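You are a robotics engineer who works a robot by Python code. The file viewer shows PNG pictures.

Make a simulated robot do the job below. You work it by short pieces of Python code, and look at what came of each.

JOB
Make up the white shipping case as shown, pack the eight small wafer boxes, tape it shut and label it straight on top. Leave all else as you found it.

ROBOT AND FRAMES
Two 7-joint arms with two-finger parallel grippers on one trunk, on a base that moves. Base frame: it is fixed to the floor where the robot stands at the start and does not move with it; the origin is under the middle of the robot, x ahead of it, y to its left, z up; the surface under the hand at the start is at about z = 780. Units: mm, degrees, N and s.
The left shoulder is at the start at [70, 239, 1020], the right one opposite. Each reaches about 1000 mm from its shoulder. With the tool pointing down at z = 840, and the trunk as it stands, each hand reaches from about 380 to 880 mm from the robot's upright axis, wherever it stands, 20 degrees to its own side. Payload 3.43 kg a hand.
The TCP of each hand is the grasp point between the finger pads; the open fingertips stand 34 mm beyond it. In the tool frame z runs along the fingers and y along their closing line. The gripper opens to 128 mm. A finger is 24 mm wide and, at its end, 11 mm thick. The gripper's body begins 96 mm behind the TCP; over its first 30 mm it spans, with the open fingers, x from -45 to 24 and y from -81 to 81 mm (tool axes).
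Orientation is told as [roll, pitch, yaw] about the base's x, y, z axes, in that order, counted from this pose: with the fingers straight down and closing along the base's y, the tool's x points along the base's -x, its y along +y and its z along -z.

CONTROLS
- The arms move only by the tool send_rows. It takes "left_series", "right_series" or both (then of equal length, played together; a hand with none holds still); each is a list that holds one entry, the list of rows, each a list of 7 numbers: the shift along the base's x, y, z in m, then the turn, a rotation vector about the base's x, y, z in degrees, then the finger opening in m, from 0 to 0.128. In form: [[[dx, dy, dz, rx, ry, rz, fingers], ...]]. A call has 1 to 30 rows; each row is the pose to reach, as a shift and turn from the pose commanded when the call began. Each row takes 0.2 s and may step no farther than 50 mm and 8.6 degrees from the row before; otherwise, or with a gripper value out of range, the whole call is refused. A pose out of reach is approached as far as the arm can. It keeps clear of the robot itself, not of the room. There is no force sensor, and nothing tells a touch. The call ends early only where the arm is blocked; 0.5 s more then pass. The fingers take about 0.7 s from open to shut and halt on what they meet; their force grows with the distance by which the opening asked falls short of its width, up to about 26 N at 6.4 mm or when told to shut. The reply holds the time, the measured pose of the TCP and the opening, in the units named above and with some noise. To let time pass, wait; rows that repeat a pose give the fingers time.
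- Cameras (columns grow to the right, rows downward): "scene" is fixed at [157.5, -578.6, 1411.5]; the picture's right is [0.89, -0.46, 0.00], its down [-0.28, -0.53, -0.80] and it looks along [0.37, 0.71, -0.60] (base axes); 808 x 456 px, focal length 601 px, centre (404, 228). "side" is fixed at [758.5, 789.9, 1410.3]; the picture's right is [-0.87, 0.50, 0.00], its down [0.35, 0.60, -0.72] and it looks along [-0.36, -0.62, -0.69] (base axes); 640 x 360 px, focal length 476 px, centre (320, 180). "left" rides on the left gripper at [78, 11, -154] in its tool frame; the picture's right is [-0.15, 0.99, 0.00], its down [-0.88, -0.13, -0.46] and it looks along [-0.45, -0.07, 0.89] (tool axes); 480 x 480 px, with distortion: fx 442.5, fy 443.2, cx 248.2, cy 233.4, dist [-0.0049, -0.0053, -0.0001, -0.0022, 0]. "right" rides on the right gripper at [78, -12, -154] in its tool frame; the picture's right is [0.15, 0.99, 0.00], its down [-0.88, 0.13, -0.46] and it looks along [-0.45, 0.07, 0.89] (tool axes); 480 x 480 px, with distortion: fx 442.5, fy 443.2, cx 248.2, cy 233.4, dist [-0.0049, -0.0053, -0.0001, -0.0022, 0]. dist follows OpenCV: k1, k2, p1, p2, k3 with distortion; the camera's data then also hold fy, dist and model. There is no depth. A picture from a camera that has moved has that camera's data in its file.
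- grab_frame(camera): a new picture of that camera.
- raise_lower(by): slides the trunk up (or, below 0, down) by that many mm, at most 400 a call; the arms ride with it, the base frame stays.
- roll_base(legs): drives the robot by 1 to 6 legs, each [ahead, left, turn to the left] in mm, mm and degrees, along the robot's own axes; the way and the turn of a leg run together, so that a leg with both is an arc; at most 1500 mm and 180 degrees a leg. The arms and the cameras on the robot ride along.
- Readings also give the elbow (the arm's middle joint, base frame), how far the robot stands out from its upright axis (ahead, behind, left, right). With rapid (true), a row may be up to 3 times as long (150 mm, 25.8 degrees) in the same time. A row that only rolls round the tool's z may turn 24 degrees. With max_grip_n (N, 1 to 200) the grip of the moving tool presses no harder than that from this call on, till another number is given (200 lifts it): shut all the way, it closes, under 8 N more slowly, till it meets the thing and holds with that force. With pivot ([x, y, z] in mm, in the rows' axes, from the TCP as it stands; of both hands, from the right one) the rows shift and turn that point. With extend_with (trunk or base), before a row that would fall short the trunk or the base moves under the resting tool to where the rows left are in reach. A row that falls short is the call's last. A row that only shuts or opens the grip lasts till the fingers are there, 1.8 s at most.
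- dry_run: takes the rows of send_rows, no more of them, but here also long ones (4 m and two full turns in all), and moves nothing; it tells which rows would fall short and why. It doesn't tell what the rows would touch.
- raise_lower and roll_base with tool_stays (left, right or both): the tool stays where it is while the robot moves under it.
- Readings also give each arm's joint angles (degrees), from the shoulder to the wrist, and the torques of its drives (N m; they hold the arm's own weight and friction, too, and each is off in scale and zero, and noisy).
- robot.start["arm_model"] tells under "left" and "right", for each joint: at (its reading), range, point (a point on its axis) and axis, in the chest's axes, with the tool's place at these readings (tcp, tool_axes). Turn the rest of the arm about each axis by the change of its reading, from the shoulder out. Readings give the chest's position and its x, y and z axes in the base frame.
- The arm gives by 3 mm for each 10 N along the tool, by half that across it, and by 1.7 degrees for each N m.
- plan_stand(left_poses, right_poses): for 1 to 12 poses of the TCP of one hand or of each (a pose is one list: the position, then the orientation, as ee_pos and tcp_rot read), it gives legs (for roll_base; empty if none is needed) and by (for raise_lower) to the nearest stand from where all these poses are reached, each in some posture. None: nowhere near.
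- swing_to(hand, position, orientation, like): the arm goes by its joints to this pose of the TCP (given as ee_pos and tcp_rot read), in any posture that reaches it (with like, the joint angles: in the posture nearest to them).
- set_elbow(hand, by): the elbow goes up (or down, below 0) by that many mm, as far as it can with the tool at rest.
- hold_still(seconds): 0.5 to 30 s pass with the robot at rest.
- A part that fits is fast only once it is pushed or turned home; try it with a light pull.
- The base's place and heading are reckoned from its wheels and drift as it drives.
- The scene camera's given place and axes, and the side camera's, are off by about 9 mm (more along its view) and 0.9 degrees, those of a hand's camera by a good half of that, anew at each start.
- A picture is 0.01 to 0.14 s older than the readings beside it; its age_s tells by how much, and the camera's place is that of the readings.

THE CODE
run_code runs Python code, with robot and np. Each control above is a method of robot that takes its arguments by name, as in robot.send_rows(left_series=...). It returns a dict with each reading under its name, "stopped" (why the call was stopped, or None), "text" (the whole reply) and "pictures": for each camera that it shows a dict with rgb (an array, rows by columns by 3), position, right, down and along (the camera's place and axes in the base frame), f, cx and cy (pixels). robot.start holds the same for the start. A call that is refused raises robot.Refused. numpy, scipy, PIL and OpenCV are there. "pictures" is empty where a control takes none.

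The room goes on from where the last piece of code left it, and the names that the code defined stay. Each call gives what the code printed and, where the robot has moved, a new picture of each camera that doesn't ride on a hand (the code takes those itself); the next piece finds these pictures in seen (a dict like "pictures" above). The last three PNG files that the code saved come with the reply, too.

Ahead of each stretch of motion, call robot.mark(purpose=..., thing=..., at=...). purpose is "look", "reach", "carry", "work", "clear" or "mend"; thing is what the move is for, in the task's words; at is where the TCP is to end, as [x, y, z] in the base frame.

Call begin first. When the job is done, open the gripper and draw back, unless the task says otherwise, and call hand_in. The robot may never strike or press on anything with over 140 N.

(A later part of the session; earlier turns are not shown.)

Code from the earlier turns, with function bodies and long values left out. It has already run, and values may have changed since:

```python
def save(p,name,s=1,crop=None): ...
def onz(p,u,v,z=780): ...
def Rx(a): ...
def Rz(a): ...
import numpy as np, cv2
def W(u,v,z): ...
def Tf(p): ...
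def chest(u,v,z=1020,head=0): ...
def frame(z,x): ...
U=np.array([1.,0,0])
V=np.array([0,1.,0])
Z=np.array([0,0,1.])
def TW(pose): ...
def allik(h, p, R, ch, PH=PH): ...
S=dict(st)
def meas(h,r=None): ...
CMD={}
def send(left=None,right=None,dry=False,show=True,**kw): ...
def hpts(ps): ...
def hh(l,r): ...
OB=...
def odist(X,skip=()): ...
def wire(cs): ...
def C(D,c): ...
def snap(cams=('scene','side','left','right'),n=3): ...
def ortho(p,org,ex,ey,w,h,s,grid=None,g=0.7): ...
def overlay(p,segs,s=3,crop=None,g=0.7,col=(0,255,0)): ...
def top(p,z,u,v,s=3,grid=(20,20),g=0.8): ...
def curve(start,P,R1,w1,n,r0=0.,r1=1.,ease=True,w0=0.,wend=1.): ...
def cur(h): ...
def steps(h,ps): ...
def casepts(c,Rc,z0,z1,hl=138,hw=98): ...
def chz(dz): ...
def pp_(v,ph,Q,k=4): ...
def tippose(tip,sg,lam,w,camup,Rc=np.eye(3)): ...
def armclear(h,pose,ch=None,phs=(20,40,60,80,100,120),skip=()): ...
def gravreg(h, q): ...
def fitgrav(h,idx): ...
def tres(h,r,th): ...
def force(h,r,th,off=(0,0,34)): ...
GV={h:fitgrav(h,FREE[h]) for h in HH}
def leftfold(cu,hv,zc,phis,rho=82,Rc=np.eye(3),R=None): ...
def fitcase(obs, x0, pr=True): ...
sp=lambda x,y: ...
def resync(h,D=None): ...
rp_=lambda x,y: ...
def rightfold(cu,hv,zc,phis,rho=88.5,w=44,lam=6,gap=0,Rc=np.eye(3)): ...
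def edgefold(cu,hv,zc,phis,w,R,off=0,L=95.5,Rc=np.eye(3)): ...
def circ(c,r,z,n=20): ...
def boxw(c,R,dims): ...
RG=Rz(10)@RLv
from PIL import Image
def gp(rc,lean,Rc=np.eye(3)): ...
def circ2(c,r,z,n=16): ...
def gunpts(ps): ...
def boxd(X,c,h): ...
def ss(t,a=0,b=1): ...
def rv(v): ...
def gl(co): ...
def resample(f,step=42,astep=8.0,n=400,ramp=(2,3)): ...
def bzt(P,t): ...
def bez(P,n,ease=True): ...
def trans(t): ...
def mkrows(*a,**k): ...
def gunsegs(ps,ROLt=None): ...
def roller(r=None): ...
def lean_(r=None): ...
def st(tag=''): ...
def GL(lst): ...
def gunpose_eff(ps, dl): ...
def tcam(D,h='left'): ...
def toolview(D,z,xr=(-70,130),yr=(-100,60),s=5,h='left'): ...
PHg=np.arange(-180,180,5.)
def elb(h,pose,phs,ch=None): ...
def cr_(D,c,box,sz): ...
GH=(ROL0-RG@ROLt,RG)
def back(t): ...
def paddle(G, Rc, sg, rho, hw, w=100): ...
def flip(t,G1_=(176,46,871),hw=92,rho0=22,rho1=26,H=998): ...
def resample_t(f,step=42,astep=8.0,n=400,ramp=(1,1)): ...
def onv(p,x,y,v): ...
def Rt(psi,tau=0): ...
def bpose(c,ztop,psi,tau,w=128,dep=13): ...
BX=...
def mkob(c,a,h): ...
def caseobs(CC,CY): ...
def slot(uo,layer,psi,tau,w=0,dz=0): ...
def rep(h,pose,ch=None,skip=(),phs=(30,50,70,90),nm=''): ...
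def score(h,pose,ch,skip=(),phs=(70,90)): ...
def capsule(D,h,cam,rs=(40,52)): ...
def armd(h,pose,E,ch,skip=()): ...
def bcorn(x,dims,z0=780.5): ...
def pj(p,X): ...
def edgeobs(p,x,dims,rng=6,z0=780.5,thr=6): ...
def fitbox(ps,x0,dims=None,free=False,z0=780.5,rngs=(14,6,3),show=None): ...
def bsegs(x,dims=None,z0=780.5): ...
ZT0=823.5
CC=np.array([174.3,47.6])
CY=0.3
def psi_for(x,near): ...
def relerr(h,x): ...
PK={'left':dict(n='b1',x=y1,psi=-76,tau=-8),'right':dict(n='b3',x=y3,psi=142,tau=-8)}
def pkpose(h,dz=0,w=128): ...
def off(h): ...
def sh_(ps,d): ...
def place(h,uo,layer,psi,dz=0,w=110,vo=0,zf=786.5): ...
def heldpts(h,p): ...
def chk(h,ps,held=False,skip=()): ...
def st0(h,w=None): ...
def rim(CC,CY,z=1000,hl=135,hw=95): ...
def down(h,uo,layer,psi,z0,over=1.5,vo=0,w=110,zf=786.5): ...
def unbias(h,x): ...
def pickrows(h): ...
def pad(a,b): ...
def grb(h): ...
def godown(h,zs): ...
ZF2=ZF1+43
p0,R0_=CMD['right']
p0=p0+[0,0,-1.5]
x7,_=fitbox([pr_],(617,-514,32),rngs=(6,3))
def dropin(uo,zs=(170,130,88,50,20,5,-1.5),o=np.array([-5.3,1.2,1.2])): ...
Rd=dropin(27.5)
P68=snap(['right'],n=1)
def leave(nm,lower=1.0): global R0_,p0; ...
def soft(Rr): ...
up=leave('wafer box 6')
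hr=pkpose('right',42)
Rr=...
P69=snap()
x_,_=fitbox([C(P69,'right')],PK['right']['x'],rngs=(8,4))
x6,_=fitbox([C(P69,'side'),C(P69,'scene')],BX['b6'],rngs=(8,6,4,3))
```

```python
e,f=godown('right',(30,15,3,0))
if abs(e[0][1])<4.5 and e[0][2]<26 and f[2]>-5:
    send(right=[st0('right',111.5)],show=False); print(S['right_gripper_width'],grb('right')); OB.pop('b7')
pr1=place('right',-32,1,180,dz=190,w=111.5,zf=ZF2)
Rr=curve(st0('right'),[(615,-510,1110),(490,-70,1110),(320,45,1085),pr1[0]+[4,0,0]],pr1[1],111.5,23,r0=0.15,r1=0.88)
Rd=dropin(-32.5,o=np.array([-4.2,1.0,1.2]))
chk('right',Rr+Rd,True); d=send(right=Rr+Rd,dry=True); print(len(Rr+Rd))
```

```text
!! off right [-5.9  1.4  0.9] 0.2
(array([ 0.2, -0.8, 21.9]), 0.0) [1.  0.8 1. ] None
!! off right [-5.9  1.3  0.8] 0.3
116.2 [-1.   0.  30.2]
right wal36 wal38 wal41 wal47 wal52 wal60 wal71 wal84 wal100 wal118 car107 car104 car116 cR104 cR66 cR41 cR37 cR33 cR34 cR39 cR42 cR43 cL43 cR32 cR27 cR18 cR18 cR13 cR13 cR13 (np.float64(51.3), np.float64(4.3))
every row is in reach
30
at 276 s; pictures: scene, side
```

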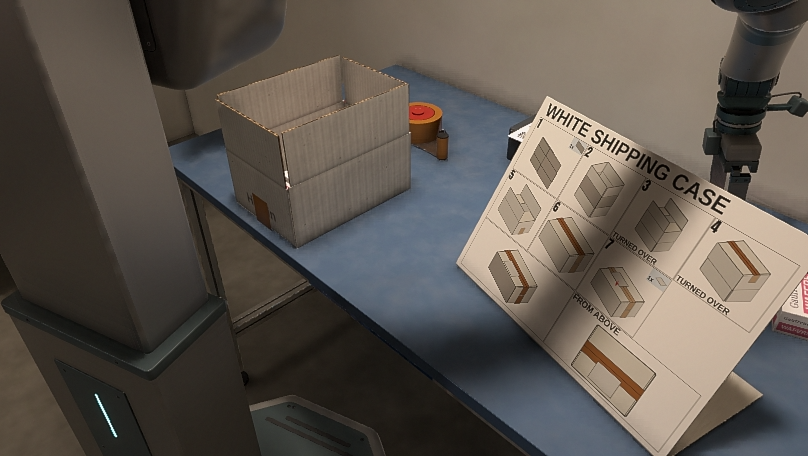

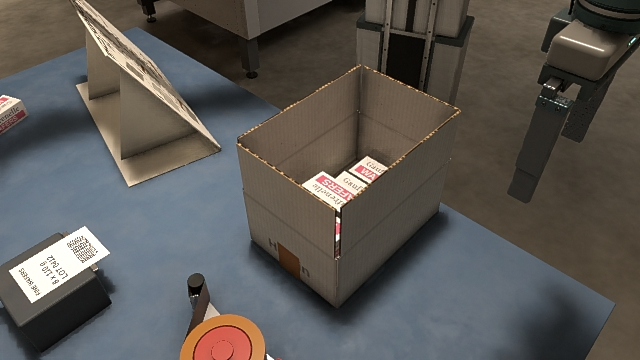

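```python
Rr=curve(st0('right'),[(615,-510,1110),(490,-70,1110),(320,45,1085),pr1[0]+[4,0,0]],pr1[1],111.5,24,r0=0.15,r1=0.88)
Rd=dropin(-32.5,zs=(170,130,90,62,52),o=np.array([-4.2,1.0,1.2])); print(steps('right',Rr+Rd))
robot.mark(purpose='carry',thing='wafer box 7 into the case',at=W(*place('right',-32.5,1,180,zf=ZF2)[0]).tolist())
send(right=Rr+Rd); print(meas('right')[0]-place('right',-32.5,1,180,dz=52,zf=ZF2)[0],force('right',S,GV['right']))
P70=snap(['right'],n=2)
Image.fromarray(np.array(top(C(P70,'right'),ZF2+41,(40,260),(-50,150),4,grid=(10,10)))).save('a.png')
```

```text
(np.float64(49.1), np.float64(4.1))
!! off right [-5.8  2.6  0.7] 0.4
t 283.3 stopped: None | base [177.3, 91.7, 37.2] chest z 1380.8
  left T [ 126.7  300.9 1075.8] z [-0.0, -0.0, -1.0] x [-0.0, 1.0, -0.0] w 125.4 q [ 79  62 -90 137  79 -87 -34]
  right T [137.   49.  934.4] z [0.14, -0.0, -0.99] x [0.99, 0.01, 0.14] w 116.2 q [  82   -3 -122  122 -119   76  153]
[-1.6  1.6 -0.5] [-0.6  0.8  4.4]
at 283 s; pictures: scene, side, a.png
```

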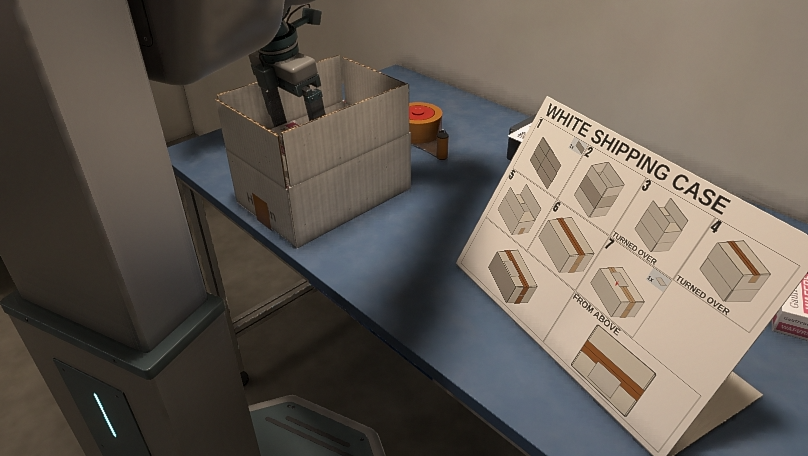

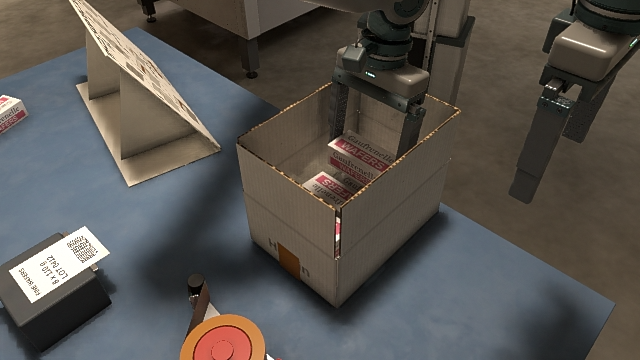

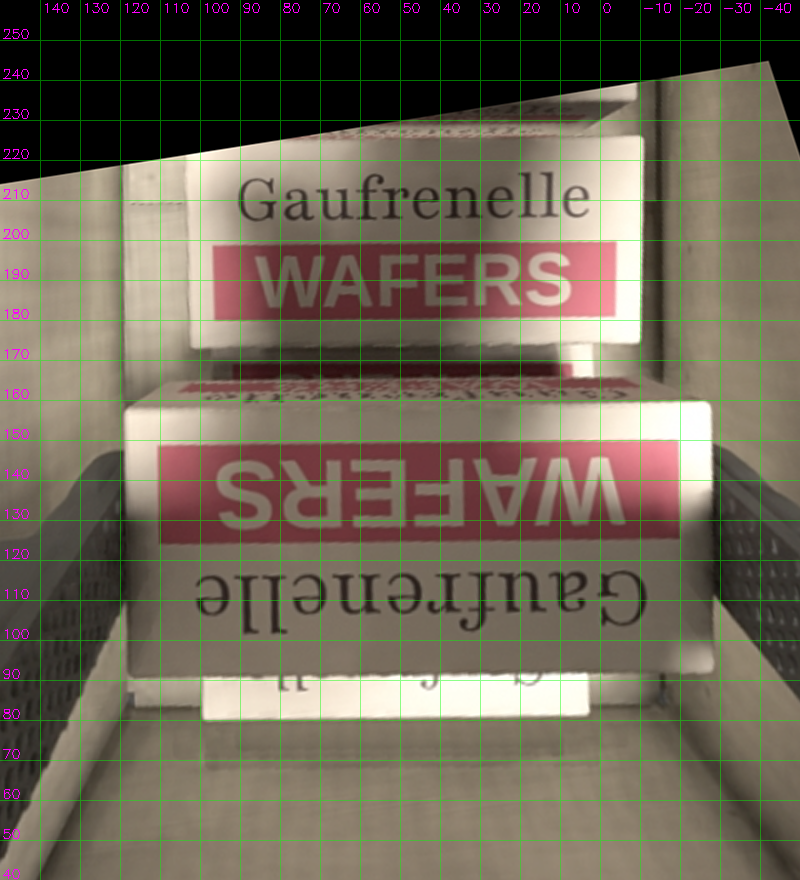

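```python
o=off('right'); o[2]=1.0
send(right=dropin(-32,zs=(42,22,6,-2),o=o),show=False); print(meas('right')[0]-place('right',-32,1,180,zf=ZF2)[0],force('right',S,GV['right']))
up=leave('wafer box 7',0.5)
OB['b6']=mkob((481,-685,802),25,(58,26,21.5))
PK['right']=dict(n='b6',x=np.array([481.,-685,25]),psi=115,tau=-8)
hr=pkpose('right',70)
Rr=soft(up+curve(up[-1],[p0+[0,0,270],(520,20,1130),(540,-600,1200),(485,-685,1050),hr[0]+[4.5,-2,-1]],hr[1],125,24,r0=0.1,r1=0.9,ease=False))
chk('right',Rr); print(len(Rr)); d=send(right=Rr,dry=True)
for dz in(70,0): rep('right',pkpose('right',dz),skip=('b6',),phs=(60,80,100,120))
for p in Rr[12:-3:3]: rep('right',p,phs=(60,80,100))
```

```text
!! off right [-6.3  3.1  2.8] 0.7
[-0.5  0.5 -0.2] [ 2.7 -0.1 -1.2]
!! off right [-4.1  2.   0.1] 0.4
right cR10 cR10 cR10 cR19 cR21 cR41 cR59 cR71 cR81 cR89 cR101 car105 car81 car64 car65 car76 car87 car97 car106 car115 car123 gus126 gus124 gus120 gus118 gus122 b684 b652 b641 (np.float64(43.0), np.float64(4.4))
29
every row is in reach
 r [ 482. -688.  901.] hand ('gus', 109) ['60: m22 q4=60 car59', '80: m33 q4=60 car90', '100: m44 q4=60 car122', '120: m51 q4=60 car149'] q6,q7 [(87, 58), (-87, -121)]
 r [ 482. -688.  831.] hand ('gus', 107) ['60: m30 q4=49 car23', '80: m39 q4=49 car47', '100: m47 q4=49 car74', '120: m47 q4=49 car98'] q6,q7 [(80, 52), (-80, -127)]
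 r [ 394. -173. 1133.] hand ('card', 79) ['60:--', '80: m16 q4=125 car213', '100: m18 q4=125 car289'] q6,q7 [(107, 110), (-107, -69)]
 r [ 446. -291. 1132.] hand ('card', 75) ['60: m0 q4=118 car112', '80: m18 q4=118 car211', '100: m25 q4=118 wal242'] q6,q7 [(105, 101), (-105, -78)]
 r [ 480. -414. 1119.] hand ('card', 106) ['60: m2 q4=107 car119', '80: m20 q4=107 wal200', '100: m22 q4=107 wal200'] q6,q7 [(103, 92), (-103, -87)]
 r [ 496. -538. 1087.] hand ('gus', 125) ['60: m6 q4=92 car128', '80: m21 q4=92 wal177', '100: m18 q4=92 wal177'] q6,q7 [(101, 81), (-101, -98)]
 r [ 495. -647. 1019.] hand ('gus', 117) ['60: m11 q4=75 car122', '80: m24 q4=75 car170', '100: m38 q4=75 wal175'] q6,q7 [(96, 69), (-96, -110)]
at 285 s; pictures: scene, side
```

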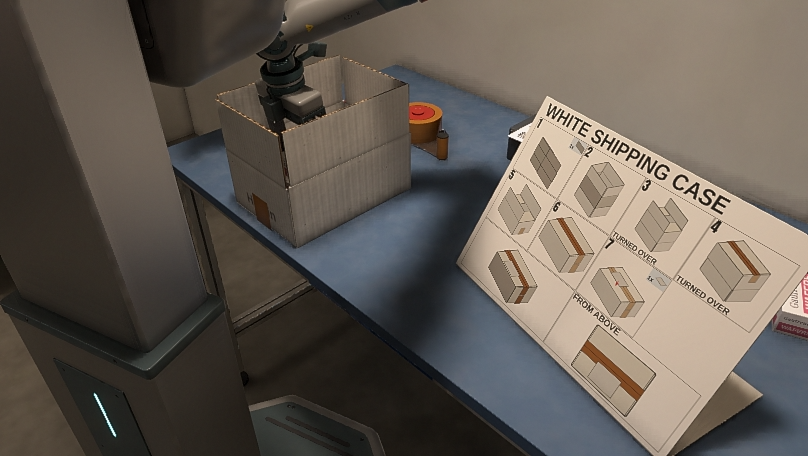

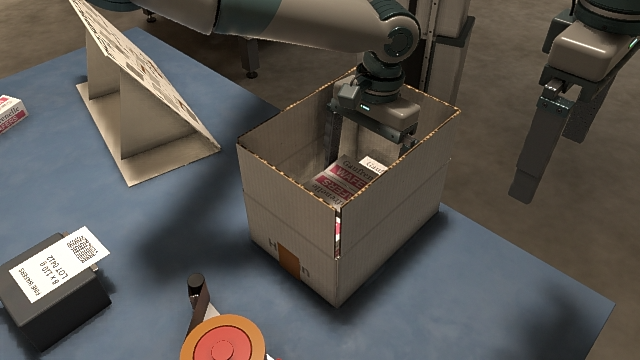

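```python
robot.mark(purpose='reach',thing='wafer box 8',at=W(*pkpose('right')[0]).tolist())
send(right=Rr)
P71=snap()
x_,_=fitbox([C(P71,'right')],PK['right']['x']); print(relerr('right',unbias('right',x_)),off('right'),Tf(np.array(S['right_elbow'])))
Image.fromarray(np.array(overlay(C(P71,'right'),bsegs(x_),1.5))).save('a.png')
```

```text
!! off right [-5.6  0.1  3.1] 0.2
t 292.1 stopped: None | base [177.3, 91.7, 37.2] chest z 1380.7
  left T [ 127.   298.9 1077.4] z [-0.01, -0.0, -1.0] x [-0.0, 1.0, -0.0] w 125.4 q [ 79  62 -90 137  79 -87 -35]
  right T [ 481.2 -689.5  903.4] z [-0.06, 0.13, -0.99] x [0.42, -0.9, -0.14] w 125.2 q [  72   79 -114   61  -61   56   56]
  fit [ 483.9 -682.4   21.3]  n 34 med 0.40 inl 0.88
(array([ 7.7, -4. , 92.7]), -3.8) [-5.6  0.1  3.1] [ 218.8 -668.1 1335.1]
at 292 s; pictures: scene, side, a.png
```

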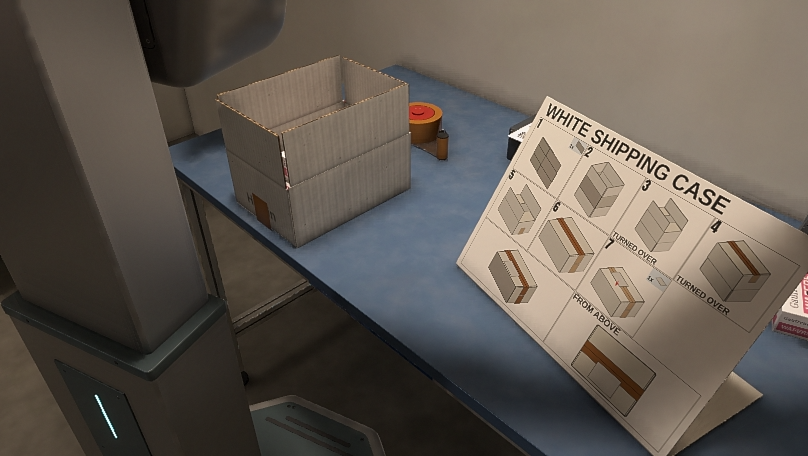

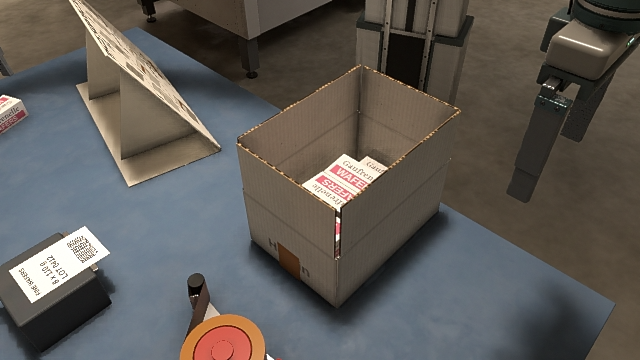

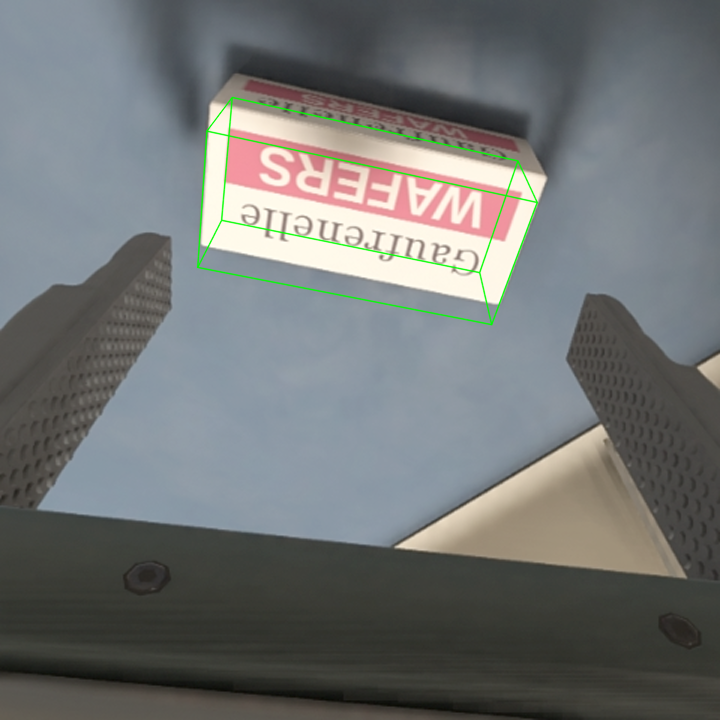

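```python
pr_=C(P71,'right'); X=np.array([onz(pr_,a/1.5,b/1.5,ZT0) for a,b in((210,103),(547,176),(498,303),(202,244))]); print(X)
dd=X[0]-X[1]; x_,_=fitbox([pr_],(X[:,0].mean(),X[:,1].mean(),np.degrees(np.arctan2(dd[1],dd[0]))),rngs=(5,3))
Image.fromarray(np.array(overlay(pr_,bsegs(x_),1.5))).save('a.png')
assert np.linalg.norm(x_[:2]-X[:,:2].mean(0))<2.5
PK['right']['x']=unbias('right',x_); print(relerr('right',PK['right']['x']))
o=off('right'); o[2]*=0.5
send(right=sh_([pkpose('right',dz) for dz in(56,42,36)],-o),show=False); print(relerr('right',PK['right']['x']))
e,f=godown('right',(28,14,3,0))
if abs(e[0][1])<4.5 and e[0][2]<26 and f[2]>-5:
    send(right=[st0('right',111.5)],show=False); print(S['right_gripper_width'],grb('right')); OB.pop('b6')
pr1=place('right',-90,1,180,dz=190,w=111.5,zf=ZF2)
Rr=curve(st0('right'),[(490,-685,1120),(530,-500,1150),(480,40,1110),(280,45,1080),pr1[0]+[5,0,0]],pr1[1],111.5,25,r0=0.15,r1=0.88,ease=False)
Rr=[((3*CMD['right'][0]+Rr[0][0])/4,CMD['right'][1],111.5)]+soft(Rr)
Rd=dropin(-90,zs=(165,122,80,54),o=np.array([-5.3,1.5,1.0]))
chk('right',Rr+Rd,True); print(len(Rr+Rd)); d=send(right=Rr+Rd,dry=True)
```

```text
[[ 550.1 -694.6  823.5]
 [ 443.2 -736.7  823.5]
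 [ 424.9 -688.2  823.5]
 [ 531.  -647.   823.5]]
  fit [ 487.3 -691.2   21.1]  n 58 med 0.38 inl 1.00
(array([17. , -3.4, 91.4]), -4.0)
!! off right [-4.8  1.9  2.5] 0.7
(array([ 6.7,  1.8, 57.3]), -0.5)
!! off right [-5.9 -0.   1.3] 0.7
(array([-1.3, -1.6, 21.3]), -0.5) [ 1.6  1.1 -1.6] None
!! off right [-6.2  0.1  1.2] 0.5
116.4 [ 0.1  0.  29.6]
right gus116 gus115 gus118 gus124 gus121 gus116 gus111 gus108 gus105 gus101 car93 car81 car67 car52 car54 car76 car102 cR81 cR57 cF47 cR42 cR36 cR38 cR41 cR43 cN42 cN33 cN24 cR22 cR18 cR18 (np.float64(44.6), np.float64(4.7))
31
every row is in reach
at 296 s; pictures: scene, side, a.png
```

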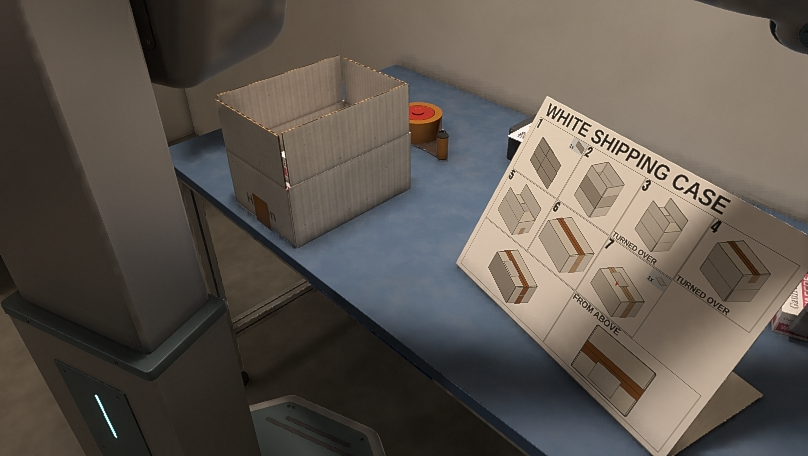

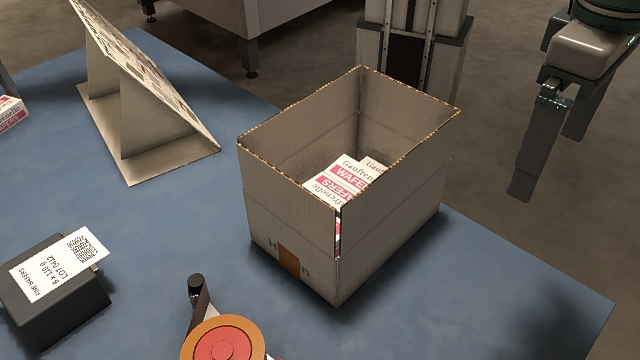

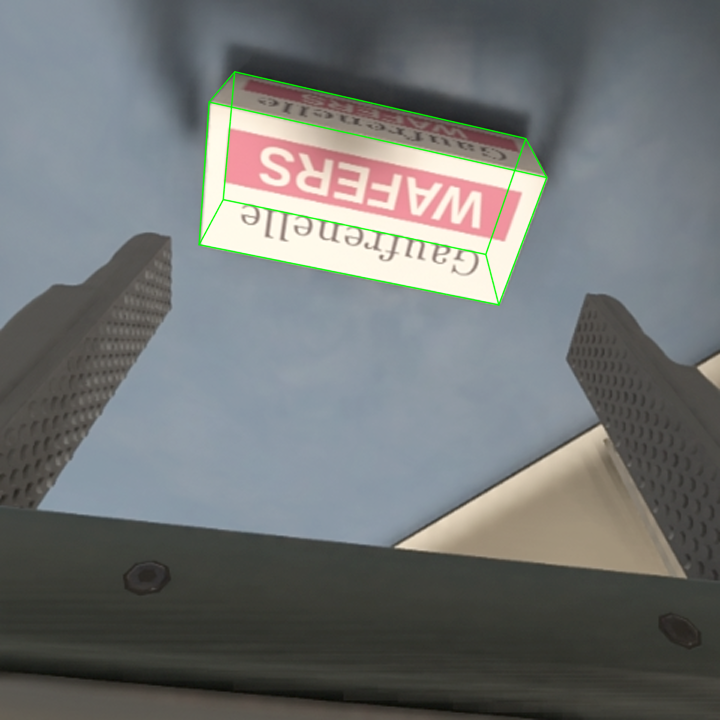

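```python
Rr=curve(st0('right'),[(490,-685,1120),(530,-500,1150),(480,40,1110),(280,45,1080),pr1[0]+[5,0,0]],pr1[1],111.5,24,r0=0.15,r1=0.88,ease=False)
Rr=[((3*CMD['right'][0]+Rr[0][0])/4,CMD['right'][1],111.5)]+soft(Rr); print(steps('right',Rr+Rd))
robot.mark(purpose='carry',thing='wafer box 8 into the case',at=W(*place('right',-90,1,180,zf=ZF2)[0]).tolist())
send(right=Rr+Rd); print(meas('right')[0]-place('right',-90,1,180,dz=54,zf=ZF2)[0],force('right',S,GV['right']))
if S['stopped'] is None:
    o=off('right'); o[2]=1.0
    send(right=dropin(-90,zs=(42,22,6,-1.5),o=o),show=False); print(meas('right')[0]-place('right',-90,1,180,zf=ZF2)[0],force('right',S,GV['right']))
P72=snap(['right'],n=1); save(P72['right'],'a.png',1.5)
```

```text
(np.float64(46.5), np.float64(4.9))
!! off right [-4.5  4.3  0.1] 0.2
t 303.4 stopped: None | base [177.3, 91.7, 37.2] chest z 1378.0
  left T [ 126.9  300.7 1076.3] z [-0.01, -0.0, -1.0] x [-0.0, 1.0, 0.0] w 125.4 q [ 79  62 -90 137  80 -88 -34]
  right T [ 89.   49.9 935.2] z [-0.14, 0.0, -0.99] x [0.99, 0.01, -0.14] w 116.3 q [  78    2 -117  122 -111   67  145]
[ 0.8  2.8 -0.9] [0.4 0.4 3.7]
!! off right [-5.5  2.5  0.2] 0.4
[-0.9 -1.7 -2.3] [ 0.3  0.3 -1.3]
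at 305 s; pictures: scene, side, a.png
```

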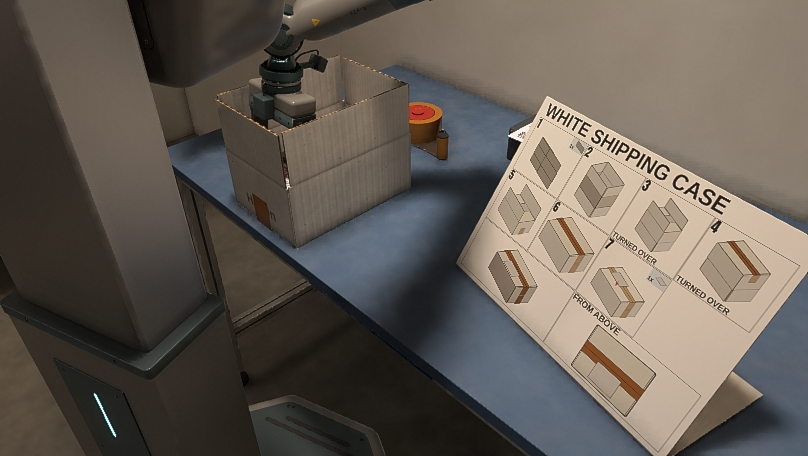

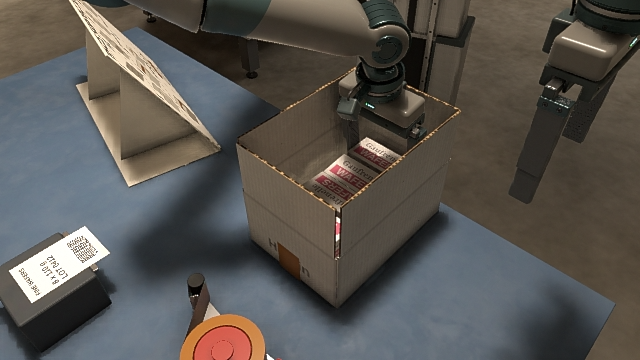

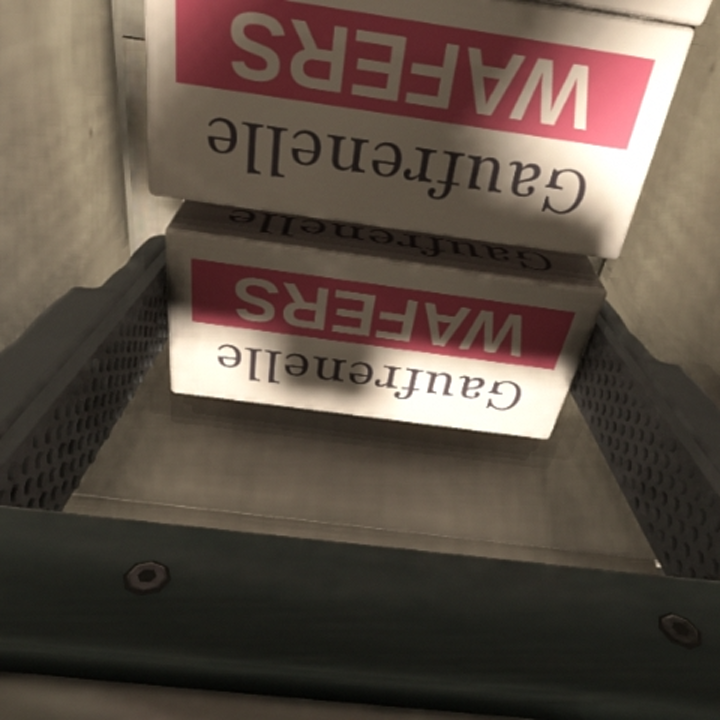

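```python
a=np.array(ortho(C(P71,'side'),np.array([330,143,1020.]),-U,-Z,310,250,3,grid=(20,10),g=0.6))
b=np.array(ortho(C(P71,'side'),np.array([314,-70,1020.]),V,-Z,230,250,3,grid=(20,10),g=0.6))
Image.fromarray(np.hstack([a,b])).save('a.png')
ZS=901.; ZL=905.; ZTOP=908.
def gpx(rc,lean,camup):
    p,R=gp(rc,lean); return (p,R@np.diag([-1,-1,1]) if camup else R,0)
def keyposes(camup):
    cu,cv=CC; Rl=Rt(-90 if camup else 90)
    K={}
    K['nf0']=('left',(np.array([cu-77,cv+30,ZS+75+34]),Rl,120)); K['nf1']=('left',(np.array([cu,cv+30,ZS+34]),Rl,120))
    K['ef0']=('left',(np.array([cu,cv+96,ZL+150]),Rl,120))
    K['gun']=('left',(GH[0],RG@np.diag([-1,-1,1]) if camup else RG,50))
    for n,(u_,z_,l_) in dict(t0=(cu-170,ZTOP-58,-20),t1=(cu-150,ZTOP,-10),t2=(cu-135,ZTOP+12,5),t3=(cu,ZTOP+12,18),t4=(cu+148,ZTOP+2,40),t5=(cu+150,ZTOP-60,41),t6=(cu+152,ZTOP-50,20)).items(): K[n]=('left',gpx((u_,cv,z_),l_,camup))
    K['ff0']=('right',(np.array([cu+170,cv-35,ZS+100]),Rt(180,-25),30)); K['ff1']=('right',(np.array([cu+95,cv-35,ZS+34]),Rt(180,-25),30))
    rf=rightfold(cu,cv-97,ZL,[0,84]); K['rf0']=('right',rf[0]); K['rf1']=('right',rf[1])
    zl=np.array([np.cos(.26),0,-np.sin(.26)])
    K['lb0']=('right',(np.array([490,-168,862.]),frame(zl,-V),30)); K['lb1']=('right',(np.array([cu-72,cv-50,ZTOP+25]),frame(zl,-V),30))
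    return K
def bestm(h,pose,ch,phr=(15,110)):
    Q,M,E=allik(h,*TW(pose[:2]),ch); sel=(PHg>=phr[0])&(PHg<=phr[1]); sgn=-1 if h=='left' else 1
    M=np.where((np.sign(Q[:,:,5])==sgn)&sel[None,:],M,-99); i=np.unravel_index(np.argmax(M),M.shape)
    return int(M[i]),int(PHg[i[1]]),int(Q[i][6]) if M[i]>-99 else 0
for camup in(True,False):
    K=keyposes(camup); print('camup',camup)
    for stand in[(-321,-154,1274,0),(-321,-154,1150,0),(-290,-154,1200,0),(-280,-200,1200,0),(-260,-200,1250,0),(-260,-240,1200,-5)]:
        ch=chest(*stand); print(stand,' '.join('%s:%d@%d/%d'%((n,)+bestm(h,p,ch)) for n,(h,p) in K.items()))
```

```text
camup True
(-321, -154, 1274, 0) nf0:7@75/-8 nf1:23@85/-19 ef0:21@90/-26 gun:41@95/-61 t0:12@30/110 t1:10@15/138 t2:17@20/150 t3:31@45/140 t4:19@55/130 t5:-99@-180/0 t6:27@50/119 ff0:-99@-180/0 ff1:3@85/50 rf0:33@20/-52 rf1:46@70/-86 lb0:19@20/152 lb1:16@20/154
(-321, -154, 1150, 0) nf0:9@105/-12 nf1:20@90/-16 ef0:25@100/-31 gun:39@105/-56 t0:0@95/71 t1:3@15/158 t2:11@35/159 t3:21@50/150 t4:23@50/147 t5:22@50/140 t6:29@40/137 ff0:-99@-180/0 ff1:6@90/57 rf0:24@15/-32 rf1:34@35/-38 lb0:13@15/131 lb1:8@20/135
(-290, -154, 1200, 0) nf0:2@105/-4 nf1:15@80/-13 ef0:17@110/-28 gun:40@105/-51 t0:1@15/133 t1:1@15/152 t2:9@25/160 t3:24@50/147 t4:24@50/147 t5:26@50/140 t6:30@45/133 ff0:-99@-180/0 ff1:10@90/63 rf0:22@15/-37 rf1:33@30/-44 lb0:18@15/136 lb1:11@15/141
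(-280, -200, 1200, 0) nf0:1@100/-11 nf1:13@80/-19 ef0:17@105/-34 gun:41@105/-55 t0:6@20/130 t1:6@15/151 t2:12@25/158 t3:24@50/145 t4:24@50/146 t5:21@55/137 t6:28@45/132 ff0:-99@-180/0 ff1:3@85/62 rf0:22@15/-35 rf1:35@40/-38 lb0:20@25/147 lb1:6@20/145
(-260, -200, 1250, 0) nf0:-99@-180/0 nf1:11@75/-20 ef0:12@105/-29 gun:44@100/-53 t0:9@40/109 t1:7@15/145 t2:13@20/155 t3:27@45/144 t4:25@50/143 t5:22@55/134 t6:27@45/128 ff0:-99@-180/0 ff1:4@85/65 rf0:23@15/-42 rf1:37@40/-46 lb0:20@20/150 lb1:9@15/151
(-260, -240, 1200, -5) nf0:-99@-180/0 nf1:8@110/-21 ef0:13@90/-36 gun:41@100/-54 t0:10@85/78 t1:8@60/114 t2:14@30/154 t3:23@45/148 t4:23@50/148 t5:21@55/140 t6:25@45/134 ff0:-99@-180/0 ff1:-99@-180/0 rf0:25@20/-32 rf1:33@70/-15 lb0:16@30/154 lb1:0@15/146
camup False
(-321, -154, 1274, 0) nf0:0@65/170 nf1:13@75/158 ef0:19@110/152 gun:41@95/118 t0:12@30/-69 t1:10@15/-41 t2:17@20/-29 t3:36@40/-36 t4:19@55/-49 t5:-99@-180/0 t6:27@50/-60 ff0:-99@-180/0 ff1:3@85/50 rf0:33@20/-52 rf1:46@70/-86 lb0:19@20/152 lb1:16@20/154
(-321, -154, 1150, 0) nf0:5@110/166 nf1:10@110/161 ef0:24@105/147 gun:39@105/123 t0:0@95/-108 t1:3@15/-21 t2:11@15/-8 t3:36@35/-20 t4:25@45/-30 t5:22@50/-39 t6:29@40/-42 ff0:-99@-180/0 ff1:6@90/57 rf0:24@15/-32 rf1:34@35/-38 lb0:13@15/131 lb1:8@20/135
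(-290, -154, 1200, 0) nf0:-2@110/174 nf1:6@70/164 ef0:17@110/151 gun:40@105/128 t0:1@15/-46 t1:1@15/-27 t2:9@15/-13 t3:36@35/-23 t4:28@45/-30 t5:26@50/-39 t6:30@45/-46 ff0:-99@-180/0 ff1:10@90/63 rf0:22@15/-37 rf1:33@30/-44 lb0:18@15/136 lb1:11@15/141
(-280, -200, 1200, 0) nf0:1@100/168 nf1:11@80/160 ef0:17@105/145 gun:41@105/124 t0:6@20/-49 t1:6@15/-28 t2:12@15/-14 t3:32@35/-25 t4:24@50/-33 t5:21@55/-42 t6:28@45/-47 ff0:-99@-180/0 ff1:3@85/62 rf0:22@15/-35 rf1:35@40/-38 lb0:20@25/147 lb1:6@20/145
(-260, -200, 1250, 0) nf0:-99@-180/0 nf1:11@75/159 ef0:12@105/150 gun:44@100/126 t0:9@40/-70 t1:7@15/-34 t2:13@20/-24 t3:33@40/-32 t4:25@50/-36 t5:22@55/-45 t6:27@45/-51 ff0:-99@-180/0 ff1:4@85/65 rf0:23@15/-42 rf1:37@40/-46 lb0:20@20/150 lb1:9@15/151
(-260, -240, 1200, -5) nf0:-99@-180/0 nf1:8@110/158 ef0:13@90/143 gun:41@100/125 t0:10@85/-101 t1:8@60/-65 t2:14@20/-18 t3:27@40/-28 t4:23@50/-31 t5:21@55/-39 t6:25@45/-45 ff0:-99@-180/0 ff1:-99@-180/0 rf0:25@20/-32 rf1:33@70/-15 lb0:16@30/154 lb1:0@15/146
at 305 s; pictures: a.png
```

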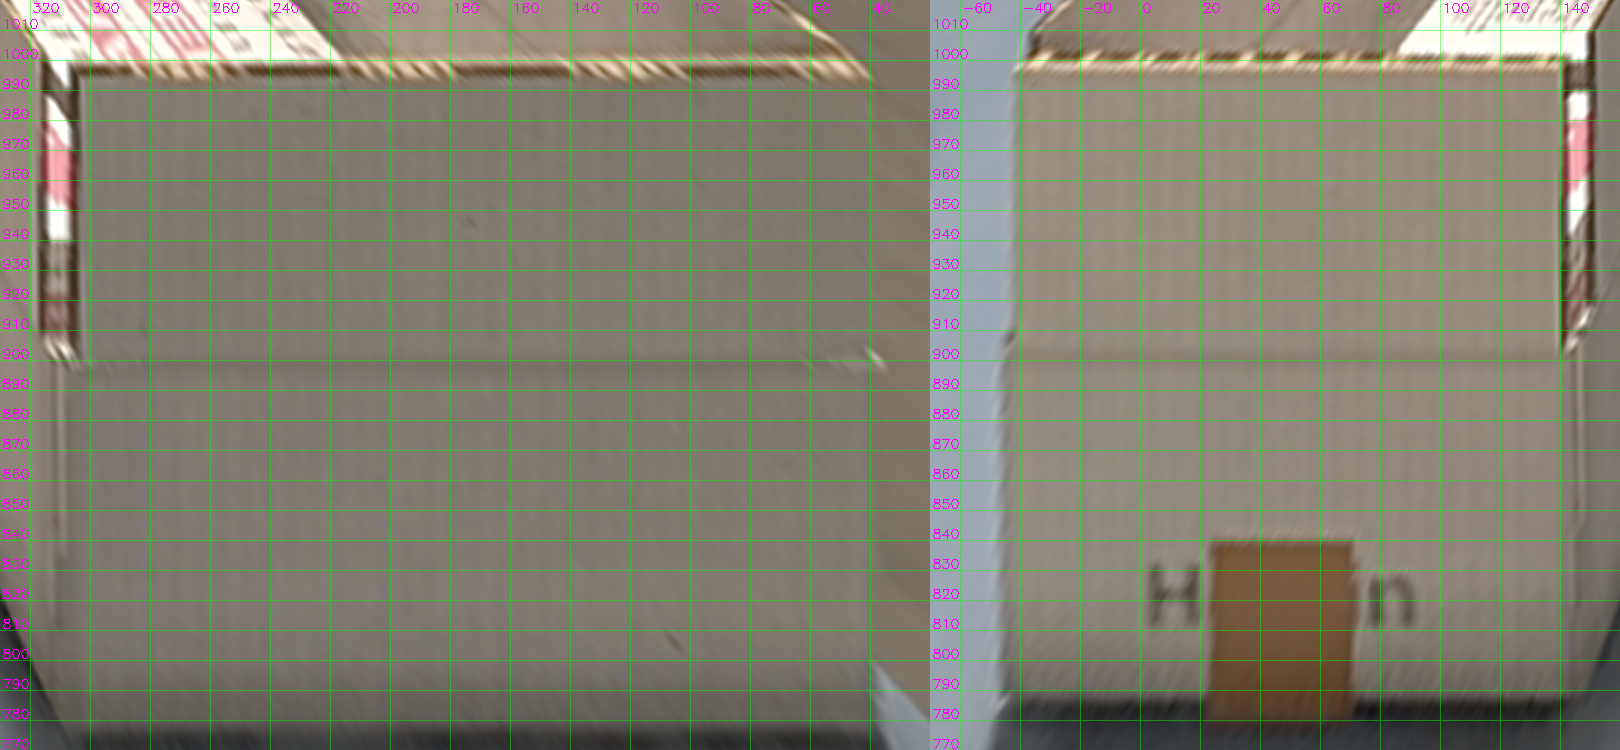

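```python
ZS=899.5; ZL=903.; ZTOP=906.
def farfold(phi,vo=-58,rho=55,w=0,tau=0,roll=0,gap=0):
    # right hand, camera toward +u; the fingertips' -u edge bears on the far short flap at radius rho
    R=Rz(CY)@Rx(roll)@Rt(180,tau); a=np.radians(phi); n=np.array([np.cos(a),0,np.sin(a)])
    c=np.array([136.5-rho*np.sin(a),vo,ZS+rho*np.cos(a)])+(1.5+gap)*n
    c=np.array([CC[0],CC[1],0])+Rz(CY)@c
    return (c-34*R[:,2]+12*R[:,0],R,w)
def nearfold(phi,vo=55,rho=76,w=120,gap=0):
    # left hand, camera toward +v; the near finger's inner tip edge bears on the near short flap
    R=Rz(CY)@Rt(-90); a=np.radians(phi); n=np.array([-np.cos(a),0,np.sin(a)])
    c=np.array([-136.5+rho*np.sin(a),vo,ZS+rho*np.cos(a)])+(1.5+gap)*n+[w/2,0,0]
    return (np.array([CC[0],CC[1],0])+Rz(CY)@c+34*Z,R,w)
for roll in(0,8):
    print(roll,[round(hh(nearfold(p),farfold(92,roll=roll))) for p in(0,30,60,90,95)],odist(hpts(farfold(92,roll=roll)),skip=('cF',)),odist(hpts(nearfold(95)),skip=('cN',)))
K=keyposes(True); K['nf0']=('left',nearfold(0)); K['nfu']=('left',sh_([nearfold(0)],40*Z)[0]); K['nf1']=('left',nearfold(95)); K['ff0']=('right',farfold(0,roll=8,rho=70)); K['ffu']=('right',sh_([farfold(0,roll=8,gap=10)],60*Z)[0]); K['ff1']=('right',farfold(92,roll=8))
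for stand in[(-321,-154,1330,0),(-310,-170,1330,0),(-320,-170,1300,5),(-300,-170,1330,8),(-320,-190,1300,0),(-310,-170,1150,0),(-320,-170,1150,5),(-300,-170,1150,8)]:
    ch=chest(*stand); print(stand,' '.join('%s:%d@%d/%d'%((n,)+bestm(h,p,ch)) for n,(h,p) in K.items()))
```

```text
0 [47, 17, 0, 0, 0] ('cR', 17) ('cL', 28)
8 [57, 21, 10, 6, 6] ('cR', 5) ('cL', 28)
(-321, -154, 1330, 0) nf0:8@75/-15 nf1:26@85/-24 ef0:21@85/-26 gun:30@30/-78 t0:19@45/94 t1:16@25/123 t2:22@30/137 t3:34@45/133 t4:-99@-180/0 t5:-99@-180/0 t6:24@55/109 ff0:20@85/66 ff1:23@80/74 rf0:40@30/-62 rf1:45@75/-114 lb0:10@80/-161 lb1:11@15/160 nfu:7@75/-12 ffu:20@90/65
(-310, -170, 1330, 0) nf0:7@70/-18 nf1:24@85/-25 ef0:20@85/-28 gun:35@65/-69 t0:19@50/91 t1:16@30/121 t2:22@30/137 t3:34@45/133 t4:-99@-180/0 t5:-99@-180/0 t6:24@55/110 ff0:19@85/68 ff1:21@80/76 rf0:38@30/-60 rf1:43@75/-117 lb0:9@80/-161 lb1:10@15/161 nfu:5@70/-15 ffu:18@90/67
(-320, -170, 1300, 5) nf0:11@75/-17 nf1:28@90/-25 ef0:25@95/-29 gun:20@15/-84 t0:18@40/101 t1:16@25/128 t2:23@30/140 t3:33@40/138 t4:-99@-180/0 t5:-99@-180/0 t6:22@55/110 ff0:25@90/71 ff1:28@85/80 rf0:33@20/-55 rf1:47@60/-78 lb0:18@15/153 lb1:15@15/156 nfu:10@75/-15 ffu:25@90/70
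(-300, -170, 1330, 8) nf0:10@75/-18 nf1:28@90/-25 ef0:24@90/-28 gun:14@15/-85 t0:21@45/94 t1:18@30/121 t2:25@35/134 t3:34@45/132 t4:-99@-180/0 t5:-99@-180/0 t6:20@55/106 ff0:31@85/77 ff1:32@80/84 rf0:31@15/-59 rf1:46@50/-75 lb0:13@15/158 lb1:9@15/162 nfu:9@75/-15 ffu:30@90/76
(-320, -190, 1300, 0) nf0:8@75/-19 nf1:25@85/-28 ef0:22@90/-31 gun:34@65/-71 t0:18@45/98 t1:16@30/125 t2:23@35/137 t3:32@45/135 t4:-99@-180/0 t5:-99@-180/0 t6:22@55/112 ff0:15@85/66 ff1:18@80/75 rf0:37@30/-55 rf1:41@75/-110 lb0:13@15/158 lb1:13@15/157 nfu:7@75/-17 ffu:15@90/64
(-310, -170, 1150, 0) nf0:7@100/-15 nf1:18@85/-20 ef0:24@100/-32 gun:39@105/-55 t0:1@85/83 t1:3@15/158 t2:11@35/158 t3:22@50/149 t4:23@50/148 t5:22@50/141 t6:28@45/135 ff0:19@95/69 ff1:22@90/80 rf0:23@15/-31 rf1:33@35/-36 lb0:15@15/132 lb1:6@20/136 nfu:9@100/-18 ffu:17@95/66
(-320, -170, 1150, 5) nf0:12@110/-21 nf1:24@95/-23 ef0:29@105/-35 gun:38@105/-62 t0:4@15/139 t1:7@15/156 t2:15@40/153 t3:23@50/148 t4:19@50/142 t5:-99@-180/0 t6:28@45/132 ff0:25@95/71 ff1:28@90/82 rf0:21@15/-30 rf1:31@25/-37 lb0:15@15/131 lb1:8@15/134 nfu:14@110/-24 ffu:24@95/68
(-300, -170, 1150, 8) nf0:11@110/-20 nf1:23@90/-22 ef0:28@105/-34 gun:38@105/-60 t0:3@15/139 t1:6@15/157 t2:14@40/154 t3:23@50/148 t4:22@50/144 t5:15@50/134 t6:29@45/133 ff0:30@100/76 ff1:33@95/88 rf0:15@15/-27 rf1:25@15/-37 lb0:15@15/131 lb1:7@15/133 nfu:13@85/-14 ffu:29@100/73
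at 305 s; pictures: none, as the robot has not moved
```

```python
import inspect
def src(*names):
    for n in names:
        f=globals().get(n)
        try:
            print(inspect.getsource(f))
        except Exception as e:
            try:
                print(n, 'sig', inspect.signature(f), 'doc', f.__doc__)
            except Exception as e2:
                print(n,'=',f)
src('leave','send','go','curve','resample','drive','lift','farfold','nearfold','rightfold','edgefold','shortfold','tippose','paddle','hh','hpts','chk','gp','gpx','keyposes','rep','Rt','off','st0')
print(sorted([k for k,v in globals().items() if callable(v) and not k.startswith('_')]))
```

```text
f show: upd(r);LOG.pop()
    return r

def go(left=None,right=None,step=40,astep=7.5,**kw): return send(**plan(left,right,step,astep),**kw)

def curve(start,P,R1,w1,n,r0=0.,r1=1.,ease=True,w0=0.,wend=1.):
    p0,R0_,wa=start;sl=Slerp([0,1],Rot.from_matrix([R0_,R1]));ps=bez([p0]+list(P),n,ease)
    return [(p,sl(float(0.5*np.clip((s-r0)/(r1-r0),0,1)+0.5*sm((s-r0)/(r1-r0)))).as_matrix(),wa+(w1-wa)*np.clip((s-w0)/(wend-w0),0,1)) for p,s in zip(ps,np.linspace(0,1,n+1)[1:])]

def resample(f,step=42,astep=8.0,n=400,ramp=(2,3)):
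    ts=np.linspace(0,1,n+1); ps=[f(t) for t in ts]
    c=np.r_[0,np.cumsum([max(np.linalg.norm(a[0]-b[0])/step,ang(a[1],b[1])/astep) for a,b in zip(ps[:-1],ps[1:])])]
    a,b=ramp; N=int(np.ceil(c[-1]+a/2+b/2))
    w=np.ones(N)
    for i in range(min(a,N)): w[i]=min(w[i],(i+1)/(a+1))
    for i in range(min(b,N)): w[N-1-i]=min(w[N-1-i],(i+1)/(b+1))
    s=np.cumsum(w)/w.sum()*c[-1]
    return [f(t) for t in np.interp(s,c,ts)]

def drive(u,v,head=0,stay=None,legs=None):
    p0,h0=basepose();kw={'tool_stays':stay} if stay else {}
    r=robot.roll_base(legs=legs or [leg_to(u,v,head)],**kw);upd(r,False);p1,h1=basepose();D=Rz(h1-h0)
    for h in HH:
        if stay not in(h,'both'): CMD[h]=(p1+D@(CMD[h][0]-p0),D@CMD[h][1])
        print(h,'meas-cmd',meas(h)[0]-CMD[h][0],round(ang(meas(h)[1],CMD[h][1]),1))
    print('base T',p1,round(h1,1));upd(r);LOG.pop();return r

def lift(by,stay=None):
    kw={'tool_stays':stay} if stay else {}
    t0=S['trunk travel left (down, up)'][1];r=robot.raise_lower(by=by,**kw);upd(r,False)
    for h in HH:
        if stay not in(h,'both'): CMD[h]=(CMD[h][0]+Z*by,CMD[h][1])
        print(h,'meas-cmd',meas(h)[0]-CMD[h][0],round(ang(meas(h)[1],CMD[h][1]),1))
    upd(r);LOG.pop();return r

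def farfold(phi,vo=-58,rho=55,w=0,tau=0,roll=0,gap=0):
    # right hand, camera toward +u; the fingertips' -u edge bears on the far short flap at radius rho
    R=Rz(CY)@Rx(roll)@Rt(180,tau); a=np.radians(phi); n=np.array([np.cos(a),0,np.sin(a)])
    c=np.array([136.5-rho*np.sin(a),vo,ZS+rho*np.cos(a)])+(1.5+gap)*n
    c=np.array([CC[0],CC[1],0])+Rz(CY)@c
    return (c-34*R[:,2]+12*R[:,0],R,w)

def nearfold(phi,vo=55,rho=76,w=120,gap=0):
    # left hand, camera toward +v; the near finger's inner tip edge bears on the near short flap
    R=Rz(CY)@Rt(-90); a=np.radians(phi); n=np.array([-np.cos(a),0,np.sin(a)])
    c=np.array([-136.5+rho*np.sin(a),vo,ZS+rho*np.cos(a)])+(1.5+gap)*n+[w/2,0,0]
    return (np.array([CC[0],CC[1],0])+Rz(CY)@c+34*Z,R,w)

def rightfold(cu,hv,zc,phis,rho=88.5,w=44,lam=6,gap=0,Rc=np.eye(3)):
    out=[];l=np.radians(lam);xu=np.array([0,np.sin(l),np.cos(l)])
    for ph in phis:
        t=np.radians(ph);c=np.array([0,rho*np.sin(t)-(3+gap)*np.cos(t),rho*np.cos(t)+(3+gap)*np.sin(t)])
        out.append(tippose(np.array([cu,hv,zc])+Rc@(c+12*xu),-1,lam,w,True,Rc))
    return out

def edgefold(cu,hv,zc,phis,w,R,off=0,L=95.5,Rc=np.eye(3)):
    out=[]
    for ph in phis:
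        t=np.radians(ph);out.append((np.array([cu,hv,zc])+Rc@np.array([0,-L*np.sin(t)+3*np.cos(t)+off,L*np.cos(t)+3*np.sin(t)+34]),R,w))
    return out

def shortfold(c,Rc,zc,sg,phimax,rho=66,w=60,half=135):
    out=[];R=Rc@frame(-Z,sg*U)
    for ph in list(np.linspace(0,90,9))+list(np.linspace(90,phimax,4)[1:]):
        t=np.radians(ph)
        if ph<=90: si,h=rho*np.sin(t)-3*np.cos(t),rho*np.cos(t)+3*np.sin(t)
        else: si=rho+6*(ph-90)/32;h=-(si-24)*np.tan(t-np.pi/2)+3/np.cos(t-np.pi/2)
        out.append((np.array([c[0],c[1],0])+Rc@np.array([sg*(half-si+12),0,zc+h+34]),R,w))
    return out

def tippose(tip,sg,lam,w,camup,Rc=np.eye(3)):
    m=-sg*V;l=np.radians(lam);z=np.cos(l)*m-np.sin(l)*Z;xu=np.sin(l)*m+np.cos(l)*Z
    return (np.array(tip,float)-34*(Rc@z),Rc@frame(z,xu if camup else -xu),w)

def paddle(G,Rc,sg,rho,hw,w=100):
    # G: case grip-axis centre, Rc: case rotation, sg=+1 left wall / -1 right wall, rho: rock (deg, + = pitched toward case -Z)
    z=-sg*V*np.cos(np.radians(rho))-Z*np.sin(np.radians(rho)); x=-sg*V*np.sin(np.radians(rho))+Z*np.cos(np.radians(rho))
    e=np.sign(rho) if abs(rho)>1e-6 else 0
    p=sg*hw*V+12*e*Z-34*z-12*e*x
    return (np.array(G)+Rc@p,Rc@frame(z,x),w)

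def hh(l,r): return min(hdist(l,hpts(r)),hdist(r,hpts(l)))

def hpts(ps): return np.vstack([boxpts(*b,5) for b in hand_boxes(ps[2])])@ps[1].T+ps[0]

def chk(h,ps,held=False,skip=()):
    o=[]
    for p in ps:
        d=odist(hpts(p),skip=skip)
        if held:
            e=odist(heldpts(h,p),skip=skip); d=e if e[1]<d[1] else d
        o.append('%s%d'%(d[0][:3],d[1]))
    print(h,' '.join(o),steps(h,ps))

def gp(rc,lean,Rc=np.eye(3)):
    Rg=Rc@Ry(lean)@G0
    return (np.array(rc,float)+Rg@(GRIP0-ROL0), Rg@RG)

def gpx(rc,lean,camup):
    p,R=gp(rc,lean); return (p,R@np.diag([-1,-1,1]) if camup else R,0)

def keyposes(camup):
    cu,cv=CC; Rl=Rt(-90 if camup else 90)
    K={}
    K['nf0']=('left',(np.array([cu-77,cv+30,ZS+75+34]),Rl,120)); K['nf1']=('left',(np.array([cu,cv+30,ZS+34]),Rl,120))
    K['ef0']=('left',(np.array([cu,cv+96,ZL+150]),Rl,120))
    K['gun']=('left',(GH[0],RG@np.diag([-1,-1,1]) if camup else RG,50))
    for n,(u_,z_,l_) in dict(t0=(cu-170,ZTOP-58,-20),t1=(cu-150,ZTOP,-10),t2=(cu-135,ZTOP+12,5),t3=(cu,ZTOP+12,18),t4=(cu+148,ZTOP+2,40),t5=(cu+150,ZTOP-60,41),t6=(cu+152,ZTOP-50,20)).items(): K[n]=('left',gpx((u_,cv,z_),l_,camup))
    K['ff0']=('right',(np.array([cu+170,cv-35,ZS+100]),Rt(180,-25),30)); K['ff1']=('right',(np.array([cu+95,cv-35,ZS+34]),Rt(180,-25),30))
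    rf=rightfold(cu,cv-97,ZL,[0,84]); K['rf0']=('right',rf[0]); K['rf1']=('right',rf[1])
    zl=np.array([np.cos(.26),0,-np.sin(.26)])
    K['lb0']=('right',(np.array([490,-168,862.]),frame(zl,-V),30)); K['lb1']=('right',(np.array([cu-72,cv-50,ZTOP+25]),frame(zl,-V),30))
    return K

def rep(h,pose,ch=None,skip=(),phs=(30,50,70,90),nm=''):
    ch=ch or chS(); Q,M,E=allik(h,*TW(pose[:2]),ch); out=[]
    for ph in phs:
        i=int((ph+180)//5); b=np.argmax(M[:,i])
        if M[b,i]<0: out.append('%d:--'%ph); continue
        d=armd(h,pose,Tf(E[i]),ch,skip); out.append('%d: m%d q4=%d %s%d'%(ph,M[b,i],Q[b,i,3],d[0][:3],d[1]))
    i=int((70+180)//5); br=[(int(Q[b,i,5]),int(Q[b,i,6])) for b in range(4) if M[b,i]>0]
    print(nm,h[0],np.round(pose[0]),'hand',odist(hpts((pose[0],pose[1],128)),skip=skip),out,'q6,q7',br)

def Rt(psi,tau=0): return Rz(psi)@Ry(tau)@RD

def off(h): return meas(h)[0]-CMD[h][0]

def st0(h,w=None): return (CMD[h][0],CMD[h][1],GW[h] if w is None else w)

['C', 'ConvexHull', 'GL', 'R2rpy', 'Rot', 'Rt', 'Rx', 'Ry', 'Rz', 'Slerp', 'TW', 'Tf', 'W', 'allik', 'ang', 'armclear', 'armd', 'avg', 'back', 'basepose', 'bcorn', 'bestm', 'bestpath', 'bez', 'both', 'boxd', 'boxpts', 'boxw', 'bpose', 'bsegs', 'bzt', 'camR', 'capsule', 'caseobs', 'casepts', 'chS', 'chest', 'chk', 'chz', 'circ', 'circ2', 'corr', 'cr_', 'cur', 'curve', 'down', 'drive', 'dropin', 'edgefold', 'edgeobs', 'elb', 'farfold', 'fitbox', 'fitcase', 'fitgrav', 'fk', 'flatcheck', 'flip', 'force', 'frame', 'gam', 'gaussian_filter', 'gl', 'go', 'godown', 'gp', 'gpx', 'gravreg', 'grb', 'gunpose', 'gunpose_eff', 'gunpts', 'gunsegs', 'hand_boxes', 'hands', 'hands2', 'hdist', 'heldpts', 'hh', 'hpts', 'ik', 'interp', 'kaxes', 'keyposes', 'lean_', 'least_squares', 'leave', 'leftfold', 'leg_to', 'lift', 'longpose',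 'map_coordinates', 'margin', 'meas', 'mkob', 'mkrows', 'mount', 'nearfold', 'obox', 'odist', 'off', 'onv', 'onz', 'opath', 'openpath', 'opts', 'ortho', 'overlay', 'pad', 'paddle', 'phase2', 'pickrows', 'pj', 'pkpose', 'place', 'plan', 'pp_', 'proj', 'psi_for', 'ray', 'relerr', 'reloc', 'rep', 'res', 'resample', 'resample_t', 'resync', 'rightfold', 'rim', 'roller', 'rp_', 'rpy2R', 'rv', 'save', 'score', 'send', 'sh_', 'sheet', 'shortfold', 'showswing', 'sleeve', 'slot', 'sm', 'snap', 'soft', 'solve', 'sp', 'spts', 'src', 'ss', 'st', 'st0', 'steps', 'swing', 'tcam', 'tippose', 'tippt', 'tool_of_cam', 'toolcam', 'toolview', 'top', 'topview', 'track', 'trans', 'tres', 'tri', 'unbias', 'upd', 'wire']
at 305 s; pictures: none, as the robot has not moved
```

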